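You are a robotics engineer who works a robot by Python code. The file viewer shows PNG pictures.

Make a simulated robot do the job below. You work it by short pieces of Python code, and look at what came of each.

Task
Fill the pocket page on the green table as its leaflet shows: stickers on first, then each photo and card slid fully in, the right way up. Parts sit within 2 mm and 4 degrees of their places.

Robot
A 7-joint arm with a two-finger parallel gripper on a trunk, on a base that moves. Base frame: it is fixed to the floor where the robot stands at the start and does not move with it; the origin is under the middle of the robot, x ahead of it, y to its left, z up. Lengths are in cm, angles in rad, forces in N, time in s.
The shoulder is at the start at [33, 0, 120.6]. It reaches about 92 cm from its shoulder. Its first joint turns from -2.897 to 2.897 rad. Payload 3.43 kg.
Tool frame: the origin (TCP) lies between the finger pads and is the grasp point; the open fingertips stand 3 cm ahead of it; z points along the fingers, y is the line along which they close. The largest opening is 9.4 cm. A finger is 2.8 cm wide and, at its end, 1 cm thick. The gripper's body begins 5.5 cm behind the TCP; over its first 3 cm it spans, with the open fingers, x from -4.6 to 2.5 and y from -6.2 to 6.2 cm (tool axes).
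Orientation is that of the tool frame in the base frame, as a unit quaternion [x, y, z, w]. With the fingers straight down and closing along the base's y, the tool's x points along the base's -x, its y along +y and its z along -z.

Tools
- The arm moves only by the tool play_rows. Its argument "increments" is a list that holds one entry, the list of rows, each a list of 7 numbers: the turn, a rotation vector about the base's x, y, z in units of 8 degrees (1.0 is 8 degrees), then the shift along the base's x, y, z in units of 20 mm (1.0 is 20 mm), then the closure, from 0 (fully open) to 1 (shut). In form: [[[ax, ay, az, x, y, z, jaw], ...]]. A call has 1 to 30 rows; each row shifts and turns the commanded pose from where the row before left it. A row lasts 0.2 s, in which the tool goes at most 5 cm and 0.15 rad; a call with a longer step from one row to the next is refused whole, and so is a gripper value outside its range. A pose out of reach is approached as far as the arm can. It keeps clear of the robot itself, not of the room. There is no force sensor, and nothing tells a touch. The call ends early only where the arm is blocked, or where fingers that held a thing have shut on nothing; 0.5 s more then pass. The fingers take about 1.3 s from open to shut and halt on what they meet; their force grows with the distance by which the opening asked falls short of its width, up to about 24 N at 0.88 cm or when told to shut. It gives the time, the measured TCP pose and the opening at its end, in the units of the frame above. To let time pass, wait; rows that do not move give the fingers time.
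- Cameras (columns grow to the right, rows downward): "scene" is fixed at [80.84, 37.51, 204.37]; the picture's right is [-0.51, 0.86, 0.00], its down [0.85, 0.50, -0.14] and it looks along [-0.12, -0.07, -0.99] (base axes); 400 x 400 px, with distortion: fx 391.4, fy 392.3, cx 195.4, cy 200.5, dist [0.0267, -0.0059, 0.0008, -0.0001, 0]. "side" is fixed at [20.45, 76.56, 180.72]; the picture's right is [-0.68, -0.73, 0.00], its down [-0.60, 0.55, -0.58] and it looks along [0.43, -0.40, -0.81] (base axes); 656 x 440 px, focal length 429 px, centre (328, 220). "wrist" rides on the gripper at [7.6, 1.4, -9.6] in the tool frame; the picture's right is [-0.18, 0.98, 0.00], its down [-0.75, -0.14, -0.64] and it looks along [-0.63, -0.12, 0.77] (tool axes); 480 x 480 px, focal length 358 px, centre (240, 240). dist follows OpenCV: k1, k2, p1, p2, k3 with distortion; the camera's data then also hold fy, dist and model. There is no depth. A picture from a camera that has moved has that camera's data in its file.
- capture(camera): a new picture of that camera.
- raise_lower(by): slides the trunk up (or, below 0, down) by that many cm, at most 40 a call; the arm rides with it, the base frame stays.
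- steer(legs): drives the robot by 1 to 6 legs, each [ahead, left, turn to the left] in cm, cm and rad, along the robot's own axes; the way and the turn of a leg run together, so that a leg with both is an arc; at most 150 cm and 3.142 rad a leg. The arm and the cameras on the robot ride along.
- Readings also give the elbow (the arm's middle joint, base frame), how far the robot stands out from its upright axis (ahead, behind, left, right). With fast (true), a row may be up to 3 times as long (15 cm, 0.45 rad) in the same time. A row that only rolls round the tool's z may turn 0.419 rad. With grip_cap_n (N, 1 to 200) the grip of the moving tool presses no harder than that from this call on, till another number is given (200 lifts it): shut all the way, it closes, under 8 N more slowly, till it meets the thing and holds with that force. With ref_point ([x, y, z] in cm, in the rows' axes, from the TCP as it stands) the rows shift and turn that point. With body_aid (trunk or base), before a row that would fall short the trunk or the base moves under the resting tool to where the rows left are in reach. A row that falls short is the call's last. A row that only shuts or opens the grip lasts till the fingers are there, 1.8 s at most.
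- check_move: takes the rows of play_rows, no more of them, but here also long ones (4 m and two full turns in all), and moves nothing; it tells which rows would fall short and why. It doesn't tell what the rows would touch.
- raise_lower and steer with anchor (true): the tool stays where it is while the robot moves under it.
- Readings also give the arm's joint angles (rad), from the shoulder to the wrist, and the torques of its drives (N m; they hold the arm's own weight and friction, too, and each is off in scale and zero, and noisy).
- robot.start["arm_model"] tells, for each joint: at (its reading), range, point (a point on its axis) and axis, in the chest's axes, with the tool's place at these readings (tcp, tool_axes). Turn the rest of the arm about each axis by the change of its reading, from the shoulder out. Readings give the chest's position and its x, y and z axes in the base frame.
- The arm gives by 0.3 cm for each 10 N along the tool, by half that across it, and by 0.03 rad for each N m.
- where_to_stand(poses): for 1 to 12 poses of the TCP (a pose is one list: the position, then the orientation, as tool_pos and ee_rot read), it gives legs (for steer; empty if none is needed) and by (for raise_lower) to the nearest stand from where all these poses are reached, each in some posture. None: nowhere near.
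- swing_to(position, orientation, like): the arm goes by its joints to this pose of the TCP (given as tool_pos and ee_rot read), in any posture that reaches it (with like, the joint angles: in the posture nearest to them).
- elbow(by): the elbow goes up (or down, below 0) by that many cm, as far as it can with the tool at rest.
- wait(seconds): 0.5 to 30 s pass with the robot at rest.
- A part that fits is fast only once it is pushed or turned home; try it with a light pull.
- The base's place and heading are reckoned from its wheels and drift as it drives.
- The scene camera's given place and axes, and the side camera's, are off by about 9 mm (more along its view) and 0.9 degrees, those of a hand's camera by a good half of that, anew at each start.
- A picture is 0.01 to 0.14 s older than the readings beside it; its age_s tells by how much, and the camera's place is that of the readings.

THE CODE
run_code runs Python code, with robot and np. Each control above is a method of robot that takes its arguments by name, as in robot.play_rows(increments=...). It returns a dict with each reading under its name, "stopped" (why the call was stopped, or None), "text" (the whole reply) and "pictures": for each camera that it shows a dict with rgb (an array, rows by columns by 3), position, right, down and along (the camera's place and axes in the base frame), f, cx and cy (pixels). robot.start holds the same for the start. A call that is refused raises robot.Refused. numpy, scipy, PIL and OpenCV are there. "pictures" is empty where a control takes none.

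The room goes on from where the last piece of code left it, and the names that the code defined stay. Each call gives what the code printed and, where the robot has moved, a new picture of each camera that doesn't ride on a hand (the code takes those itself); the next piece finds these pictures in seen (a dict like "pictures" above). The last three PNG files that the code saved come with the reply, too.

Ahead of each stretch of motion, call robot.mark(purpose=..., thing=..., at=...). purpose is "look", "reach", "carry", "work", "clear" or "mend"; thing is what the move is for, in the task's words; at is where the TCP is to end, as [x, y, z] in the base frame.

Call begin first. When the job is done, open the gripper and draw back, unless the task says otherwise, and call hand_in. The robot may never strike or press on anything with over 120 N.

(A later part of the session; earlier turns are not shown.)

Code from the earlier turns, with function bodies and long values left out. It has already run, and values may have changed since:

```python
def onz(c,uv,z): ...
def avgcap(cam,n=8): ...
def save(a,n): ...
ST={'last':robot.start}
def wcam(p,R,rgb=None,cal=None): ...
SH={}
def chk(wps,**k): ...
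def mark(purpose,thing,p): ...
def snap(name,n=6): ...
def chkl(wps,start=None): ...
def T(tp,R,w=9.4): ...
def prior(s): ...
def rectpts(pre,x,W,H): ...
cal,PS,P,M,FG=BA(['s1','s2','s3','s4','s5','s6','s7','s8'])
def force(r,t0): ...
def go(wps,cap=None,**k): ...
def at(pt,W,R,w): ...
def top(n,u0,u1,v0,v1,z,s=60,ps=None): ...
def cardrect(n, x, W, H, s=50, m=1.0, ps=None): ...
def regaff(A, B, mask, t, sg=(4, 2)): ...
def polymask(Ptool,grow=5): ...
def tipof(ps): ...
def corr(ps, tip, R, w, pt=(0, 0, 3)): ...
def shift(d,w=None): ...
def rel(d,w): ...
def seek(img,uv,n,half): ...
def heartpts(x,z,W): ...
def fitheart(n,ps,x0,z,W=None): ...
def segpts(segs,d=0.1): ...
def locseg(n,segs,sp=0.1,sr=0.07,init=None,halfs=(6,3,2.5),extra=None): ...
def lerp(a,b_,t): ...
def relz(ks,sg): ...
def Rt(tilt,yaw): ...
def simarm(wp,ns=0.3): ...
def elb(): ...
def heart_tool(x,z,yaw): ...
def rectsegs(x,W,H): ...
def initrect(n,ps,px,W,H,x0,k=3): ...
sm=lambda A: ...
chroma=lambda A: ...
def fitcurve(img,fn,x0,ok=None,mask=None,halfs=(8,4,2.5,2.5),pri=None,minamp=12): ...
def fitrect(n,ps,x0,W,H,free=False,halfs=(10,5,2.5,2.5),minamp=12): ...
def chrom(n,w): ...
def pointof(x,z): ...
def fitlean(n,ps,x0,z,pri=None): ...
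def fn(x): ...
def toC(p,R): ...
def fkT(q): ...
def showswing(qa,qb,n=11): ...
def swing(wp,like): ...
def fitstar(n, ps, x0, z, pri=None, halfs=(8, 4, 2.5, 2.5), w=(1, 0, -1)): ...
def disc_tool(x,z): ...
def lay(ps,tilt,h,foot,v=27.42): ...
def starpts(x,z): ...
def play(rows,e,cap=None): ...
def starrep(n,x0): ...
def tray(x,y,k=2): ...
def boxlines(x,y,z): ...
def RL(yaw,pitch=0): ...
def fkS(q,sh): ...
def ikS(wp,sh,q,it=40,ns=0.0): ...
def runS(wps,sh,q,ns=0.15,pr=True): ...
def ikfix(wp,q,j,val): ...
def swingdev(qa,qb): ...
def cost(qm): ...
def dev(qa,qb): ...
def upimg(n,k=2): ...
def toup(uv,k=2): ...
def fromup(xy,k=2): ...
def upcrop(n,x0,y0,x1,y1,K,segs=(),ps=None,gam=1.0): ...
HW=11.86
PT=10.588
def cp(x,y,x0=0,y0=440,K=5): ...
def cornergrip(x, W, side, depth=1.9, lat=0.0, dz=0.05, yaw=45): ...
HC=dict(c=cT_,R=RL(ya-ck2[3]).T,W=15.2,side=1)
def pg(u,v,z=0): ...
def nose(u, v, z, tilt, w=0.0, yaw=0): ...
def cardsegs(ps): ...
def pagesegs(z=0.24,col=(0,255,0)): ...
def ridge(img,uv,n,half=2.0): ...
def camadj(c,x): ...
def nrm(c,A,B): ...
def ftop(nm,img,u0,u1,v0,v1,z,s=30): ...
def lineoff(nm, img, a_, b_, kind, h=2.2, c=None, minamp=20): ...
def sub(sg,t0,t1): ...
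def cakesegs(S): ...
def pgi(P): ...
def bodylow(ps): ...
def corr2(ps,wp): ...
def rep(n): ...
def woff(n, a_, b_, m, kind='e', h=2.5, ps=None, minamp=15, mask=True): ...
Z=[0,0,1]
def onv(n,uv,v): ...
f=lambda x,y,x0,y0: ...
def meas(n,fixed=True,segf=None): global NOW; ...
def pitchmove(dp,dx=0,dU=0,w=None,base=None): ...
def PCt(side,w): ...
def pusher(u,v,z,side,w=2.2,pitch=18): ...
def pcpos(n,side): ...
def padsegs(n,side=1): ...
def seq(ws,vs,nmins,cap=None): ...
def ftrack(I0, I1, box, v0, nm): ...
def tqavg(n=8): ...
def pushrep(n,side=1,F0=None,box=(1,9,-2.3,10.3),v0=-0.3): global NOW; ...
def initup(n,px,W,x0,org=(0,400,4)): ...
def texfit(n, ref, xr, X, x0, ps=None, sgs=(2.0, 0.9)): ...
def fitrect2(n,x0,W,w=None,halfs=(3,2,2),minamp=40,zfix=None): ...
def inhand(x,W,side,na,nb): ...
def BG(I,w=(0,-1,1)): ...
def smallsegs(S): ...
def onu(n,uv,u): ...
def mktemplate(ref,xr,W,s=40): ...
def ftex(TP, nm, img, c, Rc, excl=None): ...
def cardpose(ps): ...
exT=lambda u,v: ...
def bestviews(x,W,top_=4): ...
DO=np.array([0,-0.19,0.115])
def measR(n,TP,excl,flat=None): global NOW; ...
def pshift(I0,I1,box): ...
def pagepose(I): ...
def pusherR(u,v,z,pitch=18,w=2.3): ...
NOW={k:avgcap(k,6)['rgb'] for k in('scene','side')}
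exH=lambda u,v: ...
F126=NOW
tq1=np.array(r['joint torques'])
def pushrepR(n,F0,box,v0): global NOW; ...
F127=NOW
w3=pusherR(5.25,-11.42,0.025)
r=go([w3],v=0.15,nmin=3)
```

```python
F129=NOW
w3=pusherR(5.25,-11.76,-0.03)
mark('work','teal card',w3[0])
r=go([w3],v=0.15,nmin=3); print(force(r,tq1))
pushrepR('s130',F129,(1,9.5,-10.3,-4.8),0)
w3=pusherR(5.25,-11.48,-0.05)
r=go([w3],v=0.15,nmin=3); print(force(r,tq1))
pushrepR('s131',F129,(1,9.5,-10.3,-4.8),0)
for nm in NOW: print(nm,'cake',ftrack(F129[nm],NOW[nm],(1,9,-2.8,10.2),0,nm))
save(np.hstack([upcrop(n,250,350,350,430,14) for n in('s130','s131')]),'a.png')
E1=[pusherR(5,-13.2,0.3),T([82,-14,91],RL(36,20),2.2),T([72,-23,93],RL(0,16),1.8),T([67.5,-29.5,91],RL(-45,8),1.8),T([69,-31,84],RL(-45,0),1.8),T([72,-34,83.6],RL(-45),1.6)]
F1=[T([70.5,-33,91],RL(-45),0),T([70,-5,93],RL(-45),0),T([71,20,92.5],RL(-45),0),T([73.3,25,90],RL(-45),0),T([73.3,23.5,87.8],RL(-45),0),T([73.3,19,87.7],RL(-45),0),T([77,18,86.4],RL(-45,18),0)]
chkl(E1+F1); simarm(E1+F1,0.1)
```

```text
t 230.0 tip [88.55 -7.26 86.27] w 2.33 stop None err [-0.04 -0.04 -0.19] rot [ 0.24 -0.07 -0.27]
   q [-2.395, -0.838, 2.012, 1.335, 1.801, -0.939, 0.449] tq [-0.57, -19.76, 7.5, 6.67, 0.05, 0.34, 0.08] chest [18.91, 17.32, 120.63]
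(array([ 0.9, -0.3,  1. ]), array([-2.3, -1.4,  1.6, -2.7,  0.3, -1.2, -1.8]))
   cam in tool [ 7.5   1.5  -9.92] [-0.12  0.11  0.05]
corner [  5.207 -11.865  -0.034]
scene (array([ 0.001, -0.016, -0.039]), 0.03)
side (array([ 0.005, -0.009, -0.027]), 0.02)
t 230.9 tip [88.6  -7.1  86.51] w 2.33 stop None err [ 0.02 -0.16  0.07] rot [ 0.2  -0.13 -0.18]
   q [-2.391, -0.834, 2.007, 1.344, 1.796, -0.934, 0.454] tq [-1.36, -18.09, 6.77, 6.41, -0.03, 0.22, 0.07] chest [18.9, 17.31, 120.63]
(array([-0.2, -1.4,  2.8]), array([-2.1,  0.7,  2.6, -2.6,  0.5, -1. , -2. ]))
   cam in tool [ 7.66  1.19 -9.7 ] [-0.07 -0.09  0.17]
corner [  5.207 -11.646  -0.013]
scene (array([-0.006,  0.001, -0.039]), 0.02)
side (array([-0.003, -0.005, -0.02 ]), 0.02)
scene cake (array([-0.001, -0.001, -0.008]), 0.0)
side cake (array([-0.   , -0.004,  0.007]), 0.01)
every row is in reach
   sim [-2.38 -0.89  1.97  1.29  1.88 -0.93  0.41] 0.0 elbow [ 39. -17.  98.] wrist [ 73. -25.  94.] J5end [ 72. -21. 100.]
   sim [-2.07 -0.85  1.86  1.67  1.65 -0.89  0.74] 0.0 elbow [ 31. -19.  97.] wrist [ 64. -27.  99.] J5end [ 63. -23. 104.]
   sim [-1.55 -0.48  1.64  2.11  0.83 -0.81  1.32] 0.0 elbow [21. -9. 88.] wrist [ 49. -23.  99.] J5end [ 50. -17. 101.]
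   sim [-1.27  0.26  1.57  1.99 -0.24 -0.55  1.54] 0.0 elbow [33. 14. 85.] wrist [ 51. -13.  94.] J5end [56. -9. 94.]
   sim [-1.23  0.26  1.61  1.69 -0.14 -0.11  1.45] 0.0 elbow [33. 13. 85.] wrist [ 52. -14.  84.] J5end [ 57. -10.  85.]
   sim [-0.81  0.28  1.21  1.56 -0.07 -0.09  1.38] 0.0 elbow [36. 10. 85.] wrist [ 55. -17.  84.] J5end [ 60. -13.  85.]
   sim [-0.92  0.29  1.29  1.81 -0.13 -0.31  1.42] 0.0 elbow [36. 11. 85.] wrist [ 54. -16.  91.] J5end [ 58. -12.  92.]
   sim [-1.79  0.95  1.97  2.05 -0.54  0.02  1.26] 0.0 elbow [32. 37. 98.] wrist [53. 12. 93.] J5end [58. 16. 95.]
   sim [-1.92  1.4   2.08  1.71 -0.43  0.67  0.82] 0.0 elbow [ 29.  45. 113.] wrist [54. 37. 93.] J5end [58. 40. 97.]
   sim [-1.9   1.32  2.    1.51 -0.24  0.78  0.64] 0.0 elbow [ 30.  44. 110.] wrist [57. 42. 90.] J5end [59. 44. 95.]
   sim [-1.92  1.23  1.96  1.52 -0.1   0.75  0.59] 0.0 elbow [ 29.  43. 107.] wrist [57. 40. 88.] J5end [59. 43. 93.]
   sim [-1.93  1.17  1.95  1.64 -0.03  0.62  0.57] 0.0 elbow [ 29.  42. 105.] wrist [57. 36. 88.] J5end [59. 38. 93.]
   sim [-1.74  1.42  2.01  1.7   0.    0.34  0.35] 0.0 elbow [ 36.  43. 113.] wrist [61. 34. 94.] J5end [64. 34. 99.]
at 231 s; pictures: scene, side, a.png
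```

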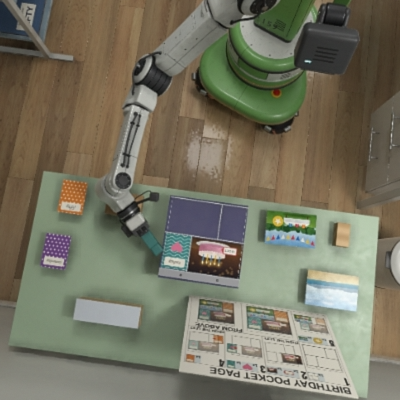

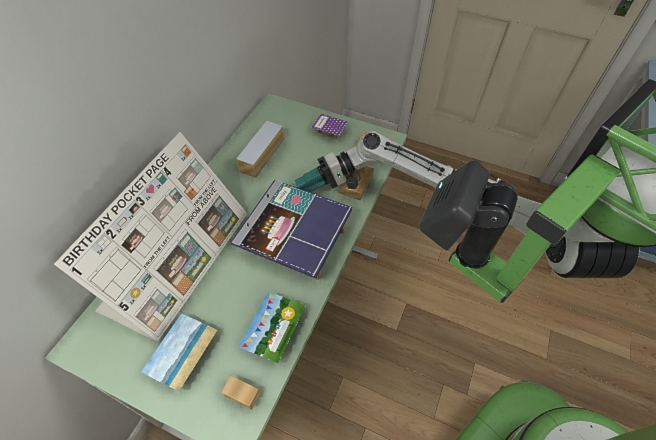

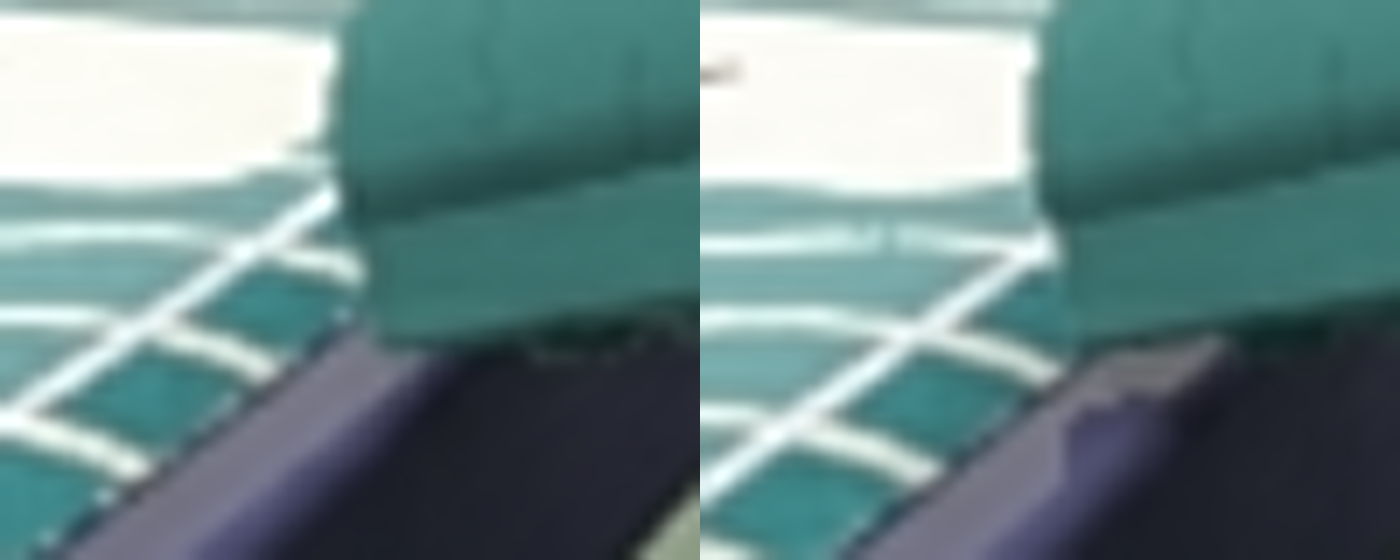

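```python
F131=NOW
w0_=pusherR(5.2,-13.0,0.3)
mark('clear','teal card',w0_[0])
r=go([w0_],v=0.8,nmin=3,ease=False)
wE=T([67.2,-29.4,90.5],RL(-45,8),1.8)
mark('reach','orange card',wE[0])
r=go([T([84,-13,90.5],RL(36,20),2.2),T([73,-22,93],RL(0,16),1.8),wE],v=3.5)
s=snap('s132',10); PS['s132']=prior(s); print(elb())
or2=np.r_[M['or'][:3]+[0.08,-0.09,0.25],M['or'][3]]
or2=fitrect2('s132',or2,7.62,(1,-0.3,-0.7),halfs=(8,4,2.5,2))
save(upcrop('s132',0,440,560,900,5,rectsegs(or2,7.62,10.13)),'a.png')
NOW={k:avgcap(k,8)['rgb'] for k in('scene','side')}; F132=NOW
for nm in NOW: print(nm,ftrack(F131[nm],NOW[nm],(1,9.5,-10.3,-4.8),0,nm))
pagepose(NOW)
```

```text
t 231.9 tip [88.44 -8.48 86.69] w 2.30 stop None err [-0.1  -0.02 -0.1 ] rot [ 0.15 -0.09 -0.16]
   q [-2.393, -0.853, 2.025, 1.309, 1.82, -0.96, 0.429] tq [-0.04, -21.34, 8.38, 7.37, 0.28, 0.47, 0.15] chest [18.91, 17.32, 120.62]
t 235.9 tip [ 67.21 -29.29  90.4 ] w 1.70 stop None err [-0.    0.1  -0.11] rot [-0.07 -0.02  0.21]
   q [-1.382, 0.204, 1.649, 1.988, -0.295, -0.534, 1.639] tq [0.26, 1.53, -0.68, 9.41, -1.21, 1.28, 0.1] chest [18.9, 17.32, 120.63]
   cam in tool [ 7.49  1.43 -9.48] [ 0.04 -0.01  0.28]
[31.2 12.9 83.9]
   rect [ 75.771 -36.536  83.643   0.145] rms 0.34 n 538
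scene (array([ 0.004, -0.018, -0.037]), 0.05)
side (array([ 0.003, -0.008, -0.029]), 0.04)
scene  bottom seam (-0.007, -0.32, 215) inner (0.161, -0.13, 83) cake (array([ 0.03 ,  0.236, -0.754]), 0.04) right edge (-0.11, 0.21, 71)
side  bottom seam (-0.004, -0.29, 215) inner (0.139, -0.24, 83) cake (array([ 0.032,  0.234, -0.727]), 0.03) right edge (-0.083, 0.91, 45)
at 236 s; pictures: scene, side, a.png
```

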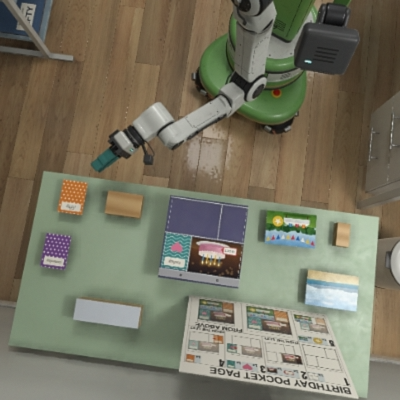

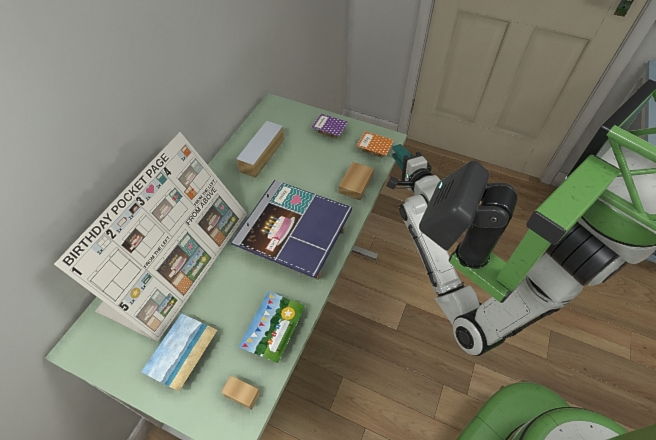

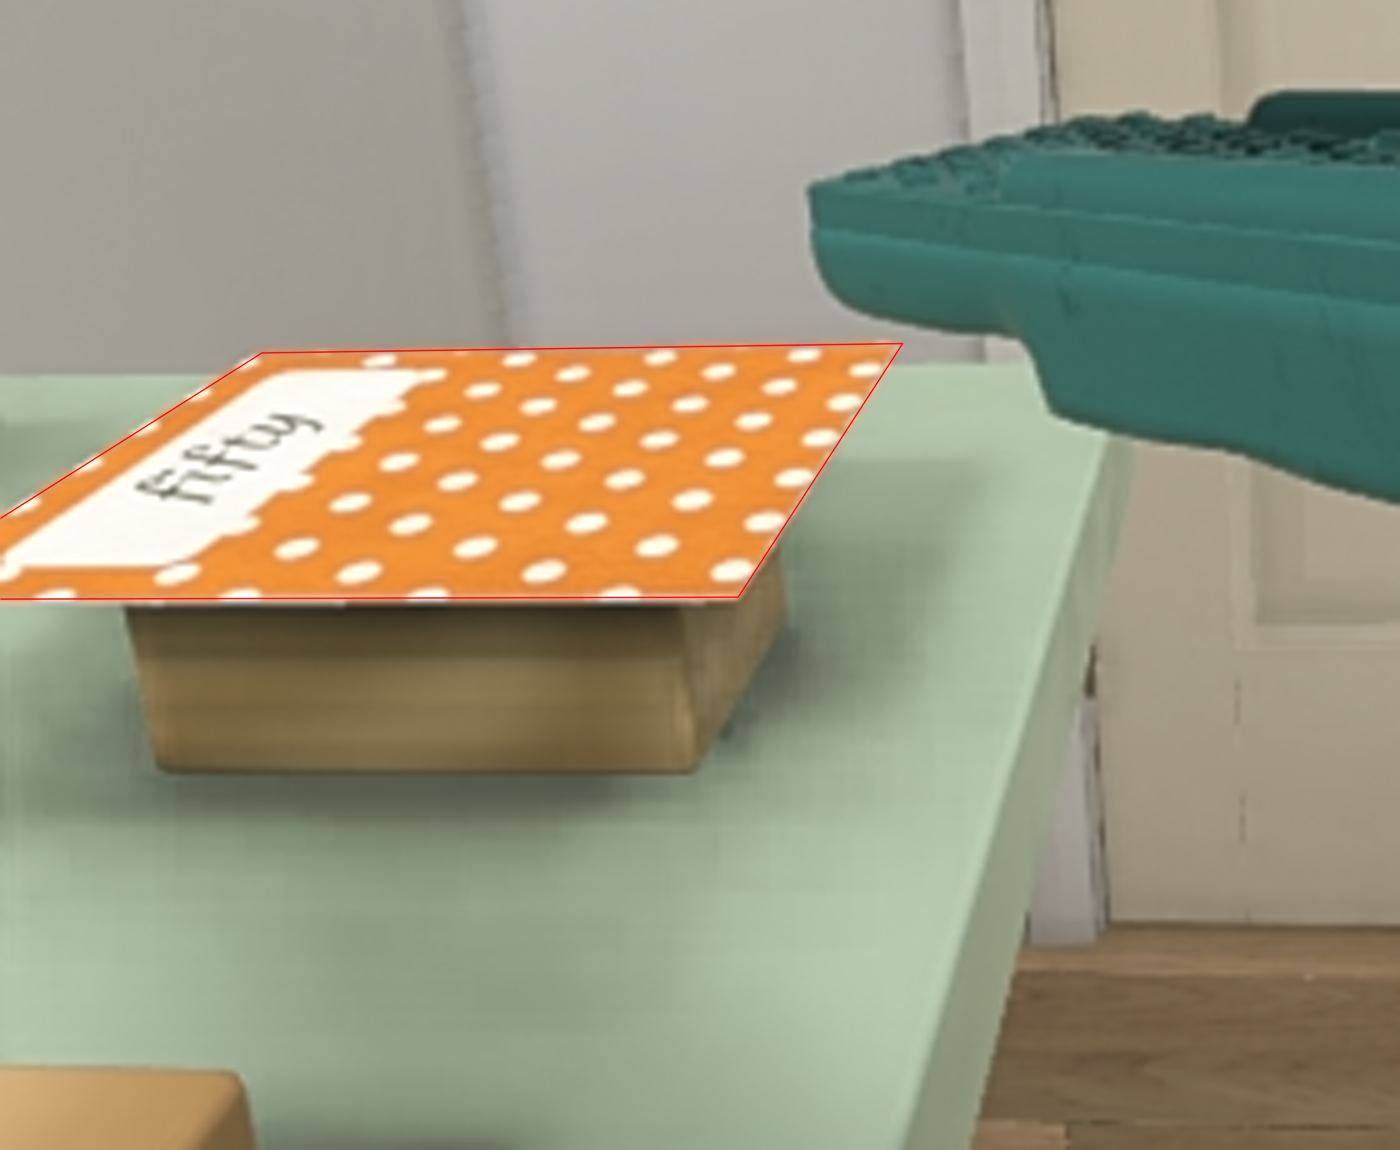

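```python
cw=wcam(*PS['s132'])
print('block foot',onz(cw,[cp(697,773)],or2[2]-3.55).round(2),rectpts('',or2,7.62,10.13)['NL'].round(2),'table edge',onz(cw,[cp(900,1149),cp(1105,440)],or2[2]-3.6).round(2))
tg,Rg=cornergrip(or2,7.62,1,1.8,-0.15); print(tg)
w1=T(tg-Rg[:,2]*3.6+[0,0,1.5],RL(-45,2),1.8); w2=T(tg-Rg[:,2]*2.3,Rg,1.8)
mark('reach','orange card',T(tg,Rg)[0])
r=go([w1,w2],v=2.0)
s=snap('s133',10); PS['s133']=prior(s); S=rectsegs(or2,7.62,10.13)
print('tip',tipof(PS['s133']).round(2),'left edge dz',woff('s133',*S[3],Z,h=4))
save(upcrop('s133',0,340,560,640,5,S),'a.png')
```

```text
block foot [[ 72.29 -34.77  80.09]] [ 70.7  -32.74  83.64] table edge [[ 68.3  -29.05  80.04]
 [ 68.43 -44.86  80.04]]
[ 71.79617929 -34.04412834  83.693188  ]
t 237.4 tip [ 70.13 -32.42  83.65] w 1.70 stop None err [-0.03  0.   -0.04] rot [-0.1   0.06 -0.12]
   q [-1.04, 0.246, 1.417, 1.614, -0.246, -0.08, 1.571] tq [0.37, 5.52, -1.97, 9.29, -1.05, 1.27, 0.12] chest [18.9, 17.33, 120.63]
   cam in tool [ 7.59  1.3  -9.58] [0.06 0.05 0.08]
tip [ 70.16 -32.43  83.65] left edge dz (-0.101, 0.01, 143)
at 237 s; pictures: scene, side, a.png
```

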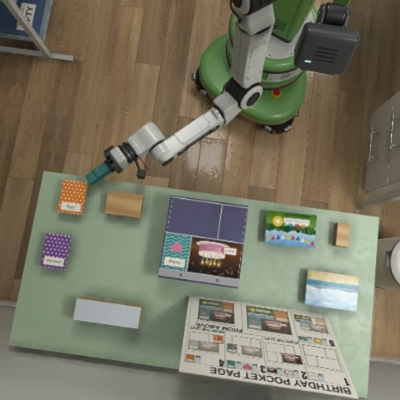

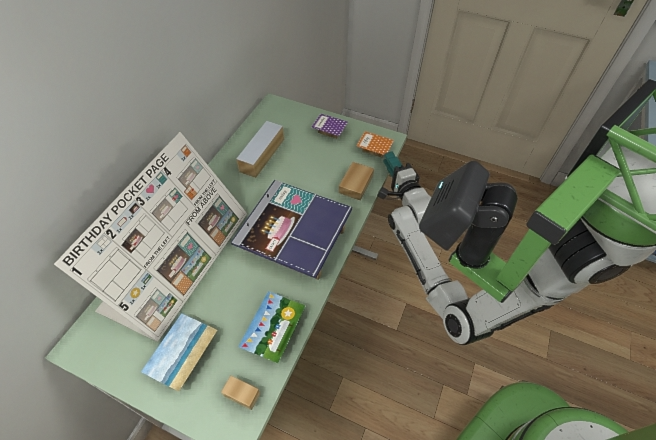

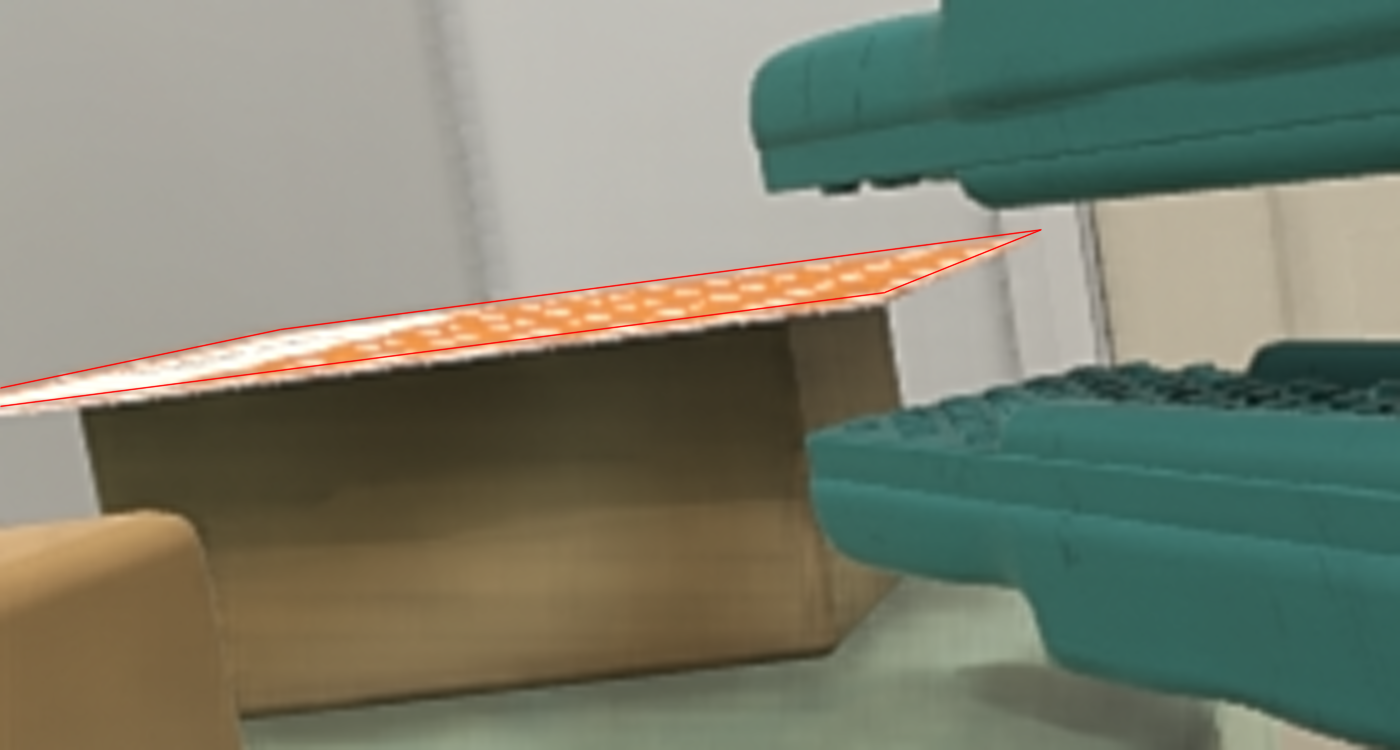

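```python
w1=T(tg+[0.02,0.0,-0.06],Rg,1.7)
r=go([w1],v=1.0,nmin=4)
s=snap('s134',6); PS['s134']=prior(s); print('tip',tipof(PS['s134']).round(2),'left edge dz',woff('s134',*S[3],Z,h=4))
a=upcrop('s134',0,380,560,540,5,S)
r=go([shift([0,0,0],0.0)],cap=5,nmin=1)
s=snap('s135',4); PS['s135']=prior(s)
mark('carry','orange card',T([73.3,24,88],RL(-45))[0])
r=go([shift([-0.3,0,2.0])],v=1.0,nmin=3)
s=snap('s136',10); PS['s136']=prior(s)
inhand(or2,7.62,1,'s134','s135'); HC['u0']=-PT
save(np.vstack([a,upcrop('s136',0,380,560,540,5,cardsegs(PS['s136']))]),'a.png')
wF=nose(-PT/2+0.1,HW+1.2,2.2,2,yaw=-0.3); print(tipof(wF),bodylow(nose(-PT/2,HW-.4,-0.1,2)))
w_=nose(-PT/2,HW+.4,0.1,2); print('body corners',[(w_[0]+w_[1]@[x,-4.75,-5.55]).round(1) for x in(-2.5,2.5)],'finger base',(w_[0]+w_[1]@[1.4,-2.2,-4]).round(1))
wsF=[T([70.5,-32.5,90.5],RL(-45),0),T([69.5,-22,92.5],RL(-45),0),T([69.5,5,92.5],RL(-45),0),T([71,20,92],RL(-45),0),wF]
chk(wsF)
```

```text
t 238.6 tip [ 71.83 -34.12  83.6 ] w 1.70 stop None err [ 0.01 -0.08 -0.03] rot [-0.03  0.16 -0.01]
   q [-0.803, 0.267, 1.192, 1.546, -0.211, -0.075, 1.531] tq [-0.67, 9.52, -1.52, 10.1, -1.1, 1.21, 0.16] chest [18.9, 17.32, 120.63]
   cam in tool [ 7.61  1.3  -9.65] [ 0.01 -0.02  0.08]
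tip [ 71.83 -34.09  83.61] left edge dz (-0.048, 0.04, 144)
t 239.8 tip [ 71.87 -34.12  83.59] w 0.03 stop None err [ 0.06 -0.07 -0.03] rot [ 0.02  0.33 -0.05]
   q [-0.801, 0.267, 1.19, 1.545, -0.211, -0.075, 1.529] tq [0.35, 9.53, -1.77, 9.35, -1.1, 1.21, 0.08] chest [18.9, 17.32, 120.63]
   cam in tool [ 7.6   1.28 -9.66] [-0.14  0.04  0.17]
t 240.9 tip [ 71.49 -34.07  85.53] w 0.03 stop None err [-0.02 -0.02 -0.09] rot [ 0.02  0.33 -0.05]
   q [-0.82, 0.258, 1.194, 1.613, -0.216, -0.138, 1.543] tq [0.03, 9.38, -1.73, 9.49, -1.07, 1.21, 0.06] chest [18.9, 17.33, 120.63]
   cam in tool [ 7.57  1.32 -9.55] [-0.13  0.05  0.11]
[1.04 0.02 7.51] -45.01812805680797
[73.43459317 24.92403305 90.07872502] [-17.03  22.17  -4.5 ]
body corners [array([65.5, 28.5, 83.4]), array([69. , 32.1, 83.5])] finger base [69.3 30.1 86. ]
23 rows: every row is in reach
at 241 s; pictures: scene, side, a.png
```

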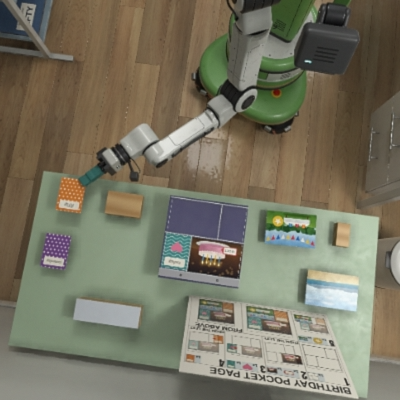

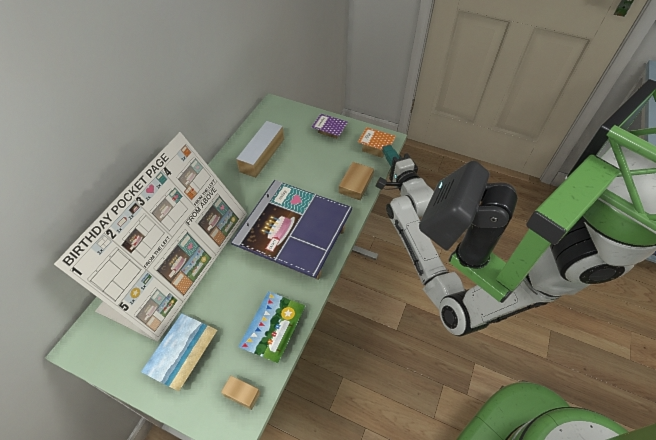

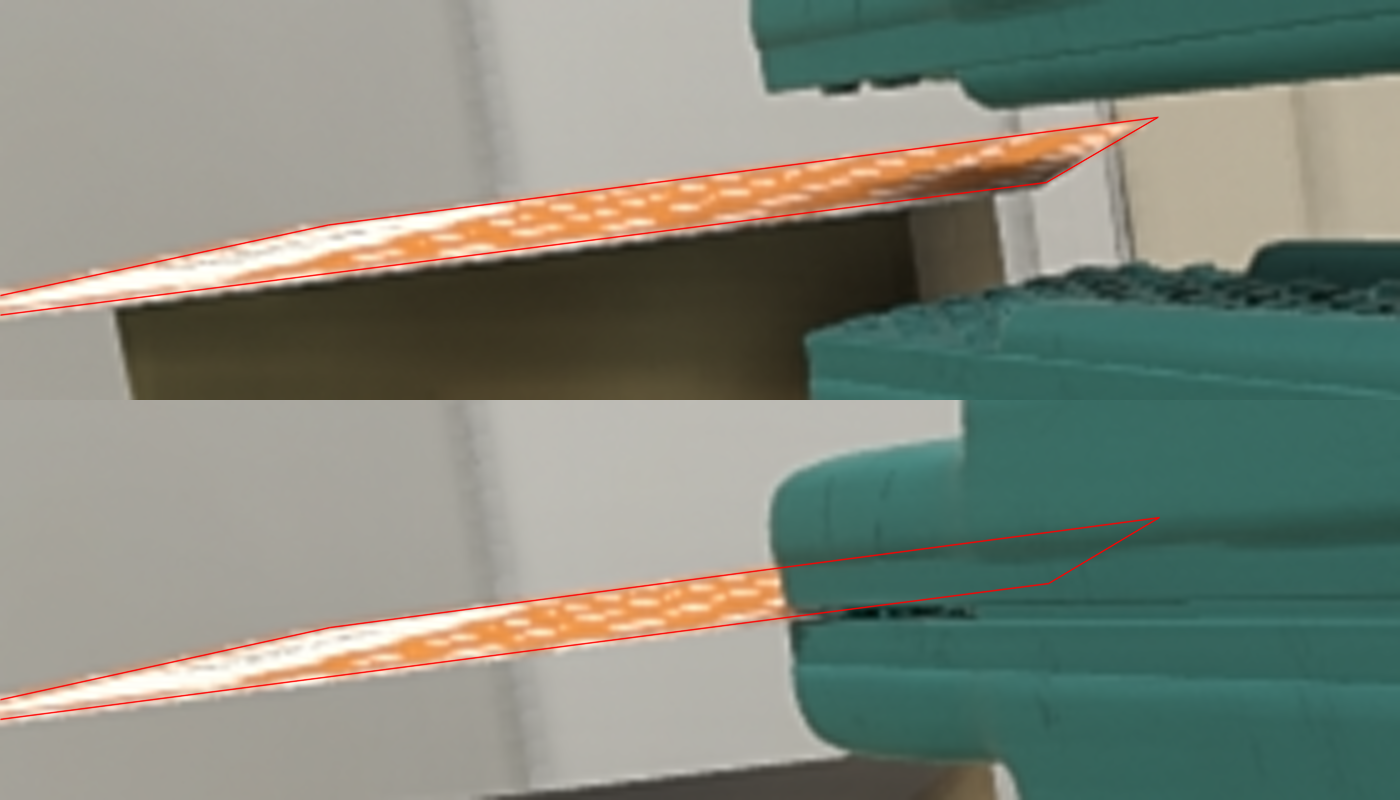

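```python
mark('carry','orange card',wF[0])
r=go(wsF,v=3.5)
n='s137'; s=snap(n,12); PS[n]=prior(s); rep(n); print(elb())
NOW={k:avgcap(k,8)['rgb'] for k in('scene','side')}
TPo=mktemplate('s132',or2,7.62); exO=lambda u,v:(u<-2.3)&(v>0.8)
PS['s1']=PS.get('s1') or prior(SH['s1']); x1=fitrect2('s1',M['or'][:4],7.62,(1,-0.3,-0.7)); TPo1=mktemplate('s1',x1,7.62)
for nm in NOW: print(nm,ftex(TPo,nm,NOW[nm],*cardpose(PS[n]),exO),ftex(TPo1,nm,NOW[nm],*cardpose(PS[n]),exO))
for nm in NOW: print(nm,'seams at the mouth',lineoff(nm,NOW[nm],pg(-PT,HW-.8,.13),pg(-PT,4,.13),'r',1.8),lineoff(nm,NOW[nm],pg(0,HW-.8,.13),pg(0,4.3,.13),'r',1.8))
print('top',woff(n,pg(-8,HW,-.05),pg(10,HW,-.05),Z,h=3),'bottom',woff(n,pg(-8,HW,-1.25),pg(13,HW,-1.25),Z,h=4))
save(upcrop(n,0,380,480,620,6,cardsegs(PS[n])+pagesegs()),'a.png'); save(upcrop(n,0,380,480,620,6),'b.png')
save(np.hstack([np.where(T_['m'][...,None],T_['I'],T_['I']*0.3) for T_ in(TPo,TPo1)]),'c.png')
```

```text
t 245.9 tip [73.41 24.9  89.86] w 0.03 stop None err [-0.03 -0.02 -0.22] rot [-0.13  0.13 -0.07]
   q [-1.784, 1.461, 2.19, 1.452, -0.559, 0.869, 0.864] tq [-0.63, 20.83, -7.54, 1.47, -1.21, 0.81, 0.17] chest [18.9, 17.34, 120.67]
   cam in tool [ 7.69  1.47 -9.57] [-0.11  0.05  0.08]
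   card corners [[-0.05, 20.64, 2.33], [-0.1, 13.03, 2.09], [-10.23, 13.09, 2.11], [-10.18, 20.7, 2.36]] body low [-16.84  23.82  -2.3 ]
[ 33.7  44.2 114.5]
   rect [ 75.575 -36.277  83.567   0.137] rms 0.26 n 661
scene (array([0.019, 0.13 , 0.116]), 0.09, 5443) (array([0.022, 0.12 , 0.186]), 0.09, 5589)
side (array([ 0.154,  0.11 , -0.083]), 0.14, 5443) (array([0.155, 0.109, 0.083]), 0.15, 5589)
scene seams at the mouth (0.027, -0.07, 68) (0.109, -0.75, 65)
side seams at the mouth (0.046, -0.36, 68) (0.102, -0.17, 65)
top (-0.038, 0.23, 205) bottom (0.001, 0.22, 236)
at 246 s; pictures: scene, side, a.png, b.png, c.png
```

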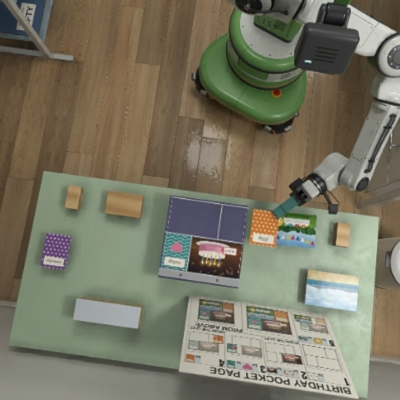

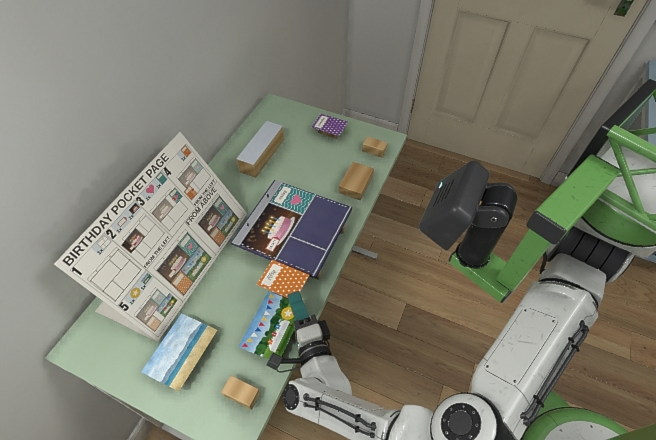

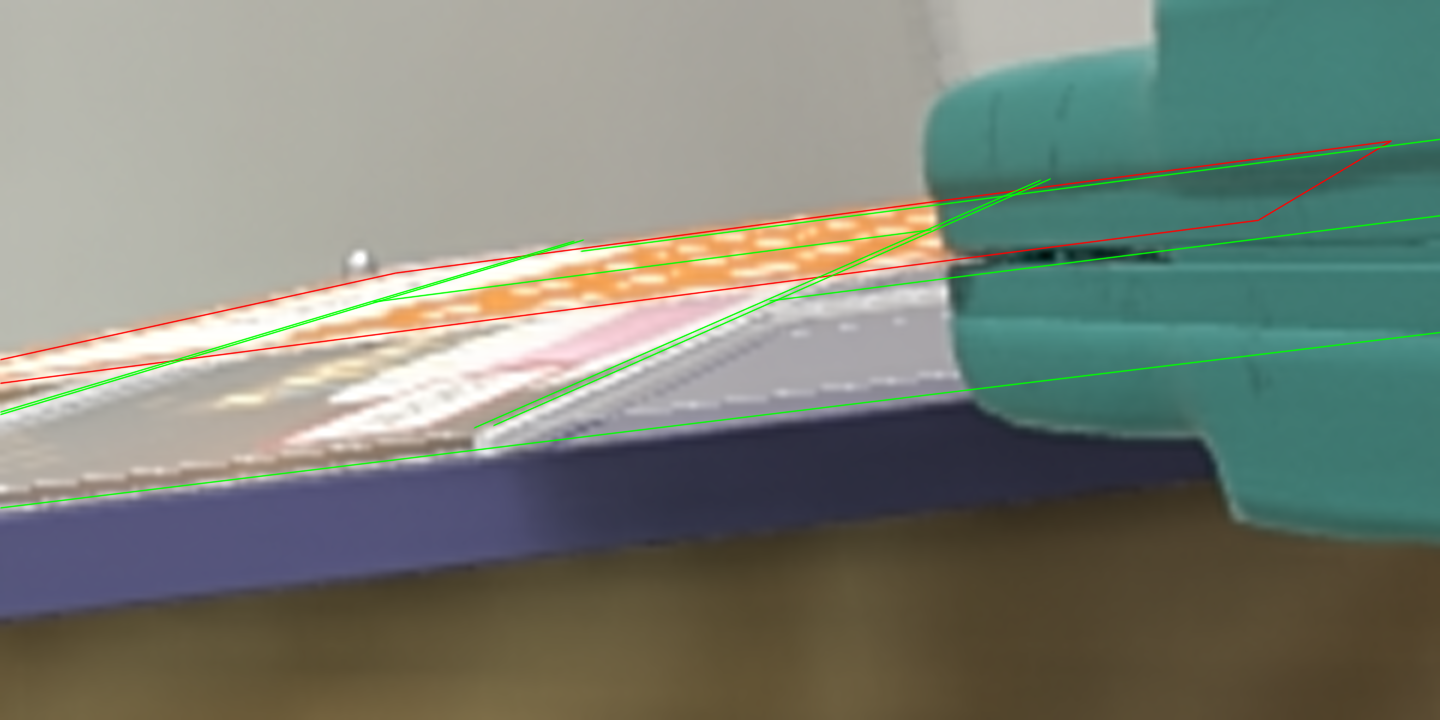

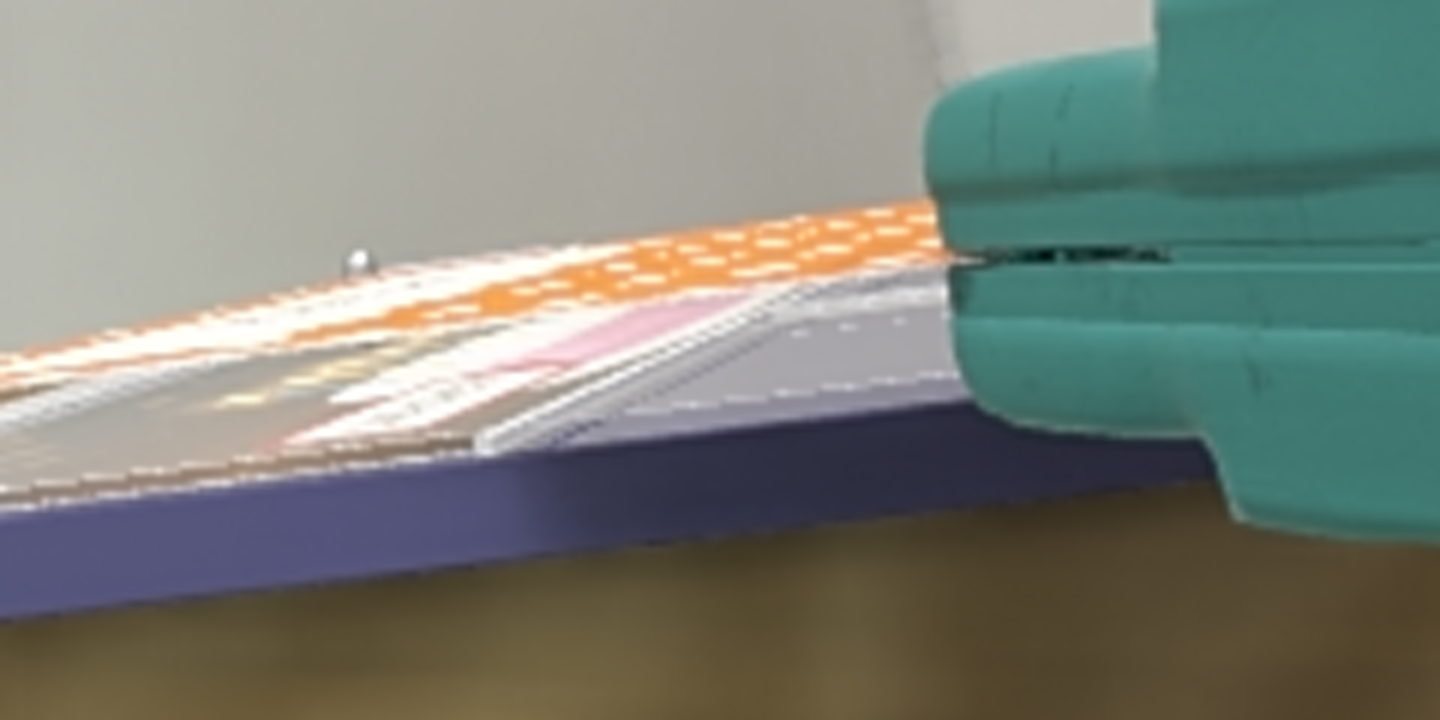

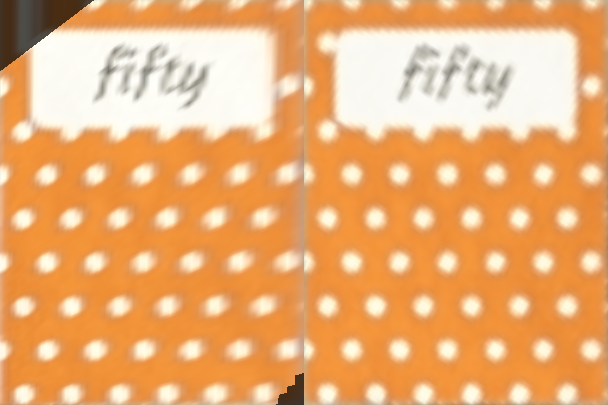

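```python
w1=nose(-5.29,12.2,0.5,2,yaw=-0.35)
mark('carry','orange card',w1[0])
r=go([w1],v=0.8,nmin=4); tq0=np.array(r['joint torques'])
n='s138'; s=snap(n,12); PS[n]=prior(s); rep(n)
NOW={k:avgcap(k,8)['rgb'] for k in('scene','side')}
for nm in NOW: print(nm,ftex(TPo1,nm,NOW[nm],*cardpose(PS[n]),exO))
print('bottom',woff(n,pg(-8,HW,-1.25),pg(13,HW,-1.25),Z,h=3)); S=cardsegs(PS[n]); print('card lead',woff(n,*S[1],Z,h=2),woff('s136',*cardsegs(PS['s136'])[1],Z,h=2))
save(upcrop(n,0,380,480,560,6,pagesegs()),'a.png')
save(np.hstack([ftop(nm,NOW[nm],-14,3,2,24,0.1,34) for nm in NOW]),'b.png')
```

```text
t 247.3 tip [73.31 24.02 88.31] w 0.03 stop None err [-0.04 -0.05 -0.07] rot [-0.12  0.13  0.07]
   q [-1.78, 1.421, 2.194, 1.442, -0.545, 0.86, 0.887] tq [-0.42, 19.9, -6.87, 2.14, -1.19, 0.91, 0.15] chest [18.9, 17.34, 120.67]
   cam in tool [ 7.63  1.42 -9.55] [-0.02  0.09  0.15]
   card corners [[-0.19, 19.74, 0.75], [-0.22, 12.13, 0.5], [-10.35, 12.17, 0.52], [-10.32, 19.79, 0.76]] body low [-16.98  22.9   -3.9 ]
scene (array([0.095, 0.217, 0.159]), 0.09, 5589)
side (array([0.144, 0.187, 0.217]), 0.15, 5589)
bottom (0.076, 0.39, 195)
card lead (-0.003, 0.12, 77) (-0.014, -0.13, 98)
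at 247 s; pictures: scene, side, a.png, b.png
```

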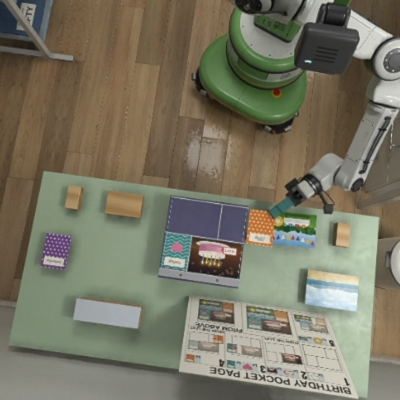

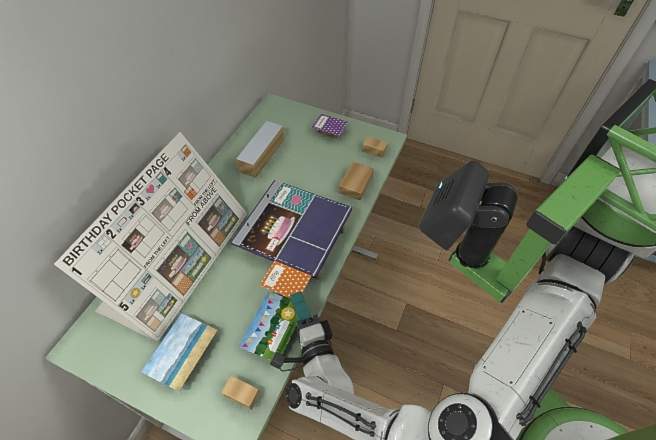

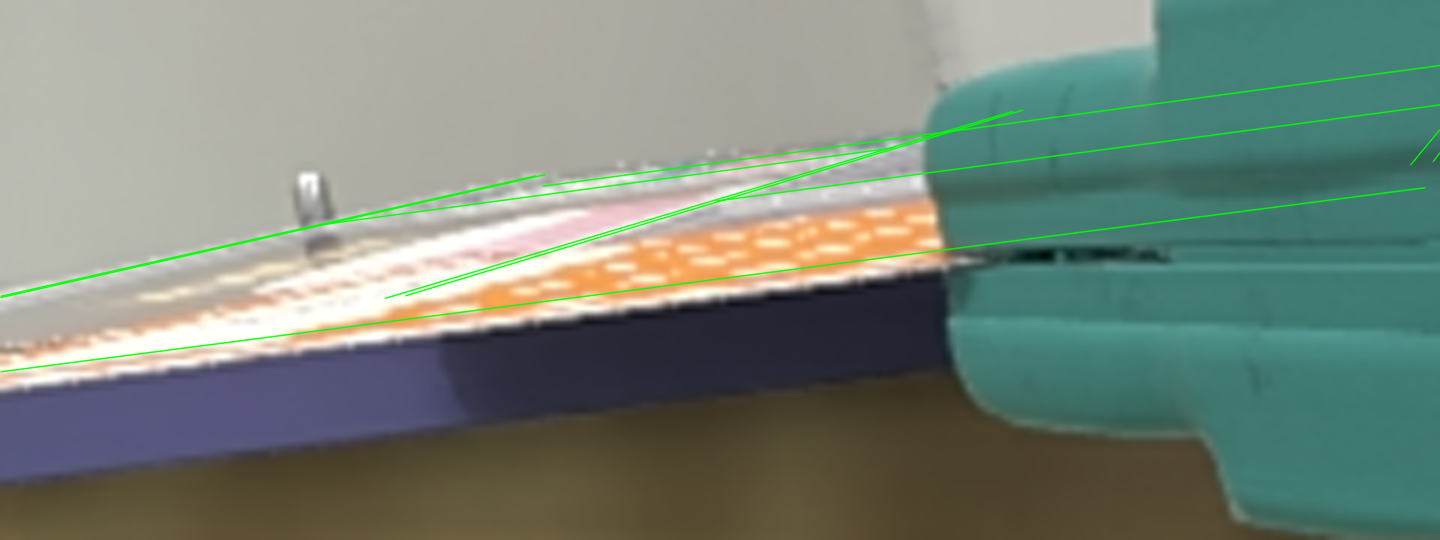

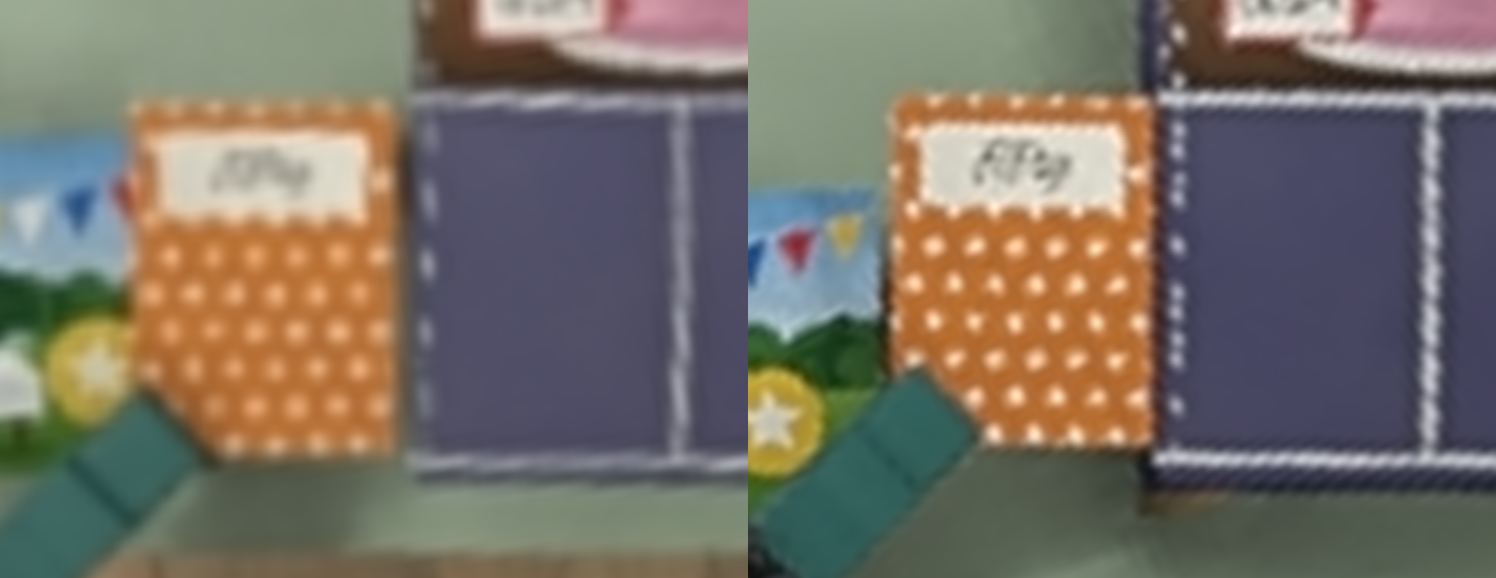

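```python
base=ST['cmd']
ws=[shift([-0.04,-0.5,-0.18]),shift([-0.04,-0.68,-0.54]),pitchmove([-0.05,-1.8,-0.62],0,-0.9)]
mark('carry','orange card',ws[-1][0])
r=go(ws,v=0.28,nmin=6); print(force(r,tq0))
DO=np.array([0.06,0.17,0.0])
measR('s139',TPo1,exO)
save(upcrop('s139',0,380,480,560,6),'a.png')
save(np.hstack([ftop(nm,NOW[nm],-14,3,2,24,0.1,34) for nm in NOW]),'b.png')
```

```text
t 249.7 tip [73.33 22.27 87.62] w 0.03 stop None err [ 0.03 -0.01 -0.15] rot [-0.18 -0.06  0.2 ]
   q [-1.778, 1.389, 2.187, 1.463, -0.545, 0.833, 0.908] tq [0.19, 19.73, -6.71, 1.99, -1.19, 0.92, 0.19] chest [18.9, 17.34, 120.67]
(array([-0.4,  0.5,  0.3]), array([ 1. ,  0.1,  0.6, -1.2, -0.3,  0.6,  0.8]))
   cam in tool [ 7.54  1.51 -9.57] [ 0.09 -0.1   0.19]
   tip [-9.15 16.82  0.05] card centre [-5.24 14.34  0.04] body low [-16.94  21.2   -4.64]
   scene (array([ 0.018,  0.091, -0.069]), 0.11, 5589)
   side (array([ 0.104,  0.016, -0.118]), 0.16, 5589)
   board bottom (-0.034, 0.29, 179)
at 250 s; pictures: scene, side, a.png, b.png
```

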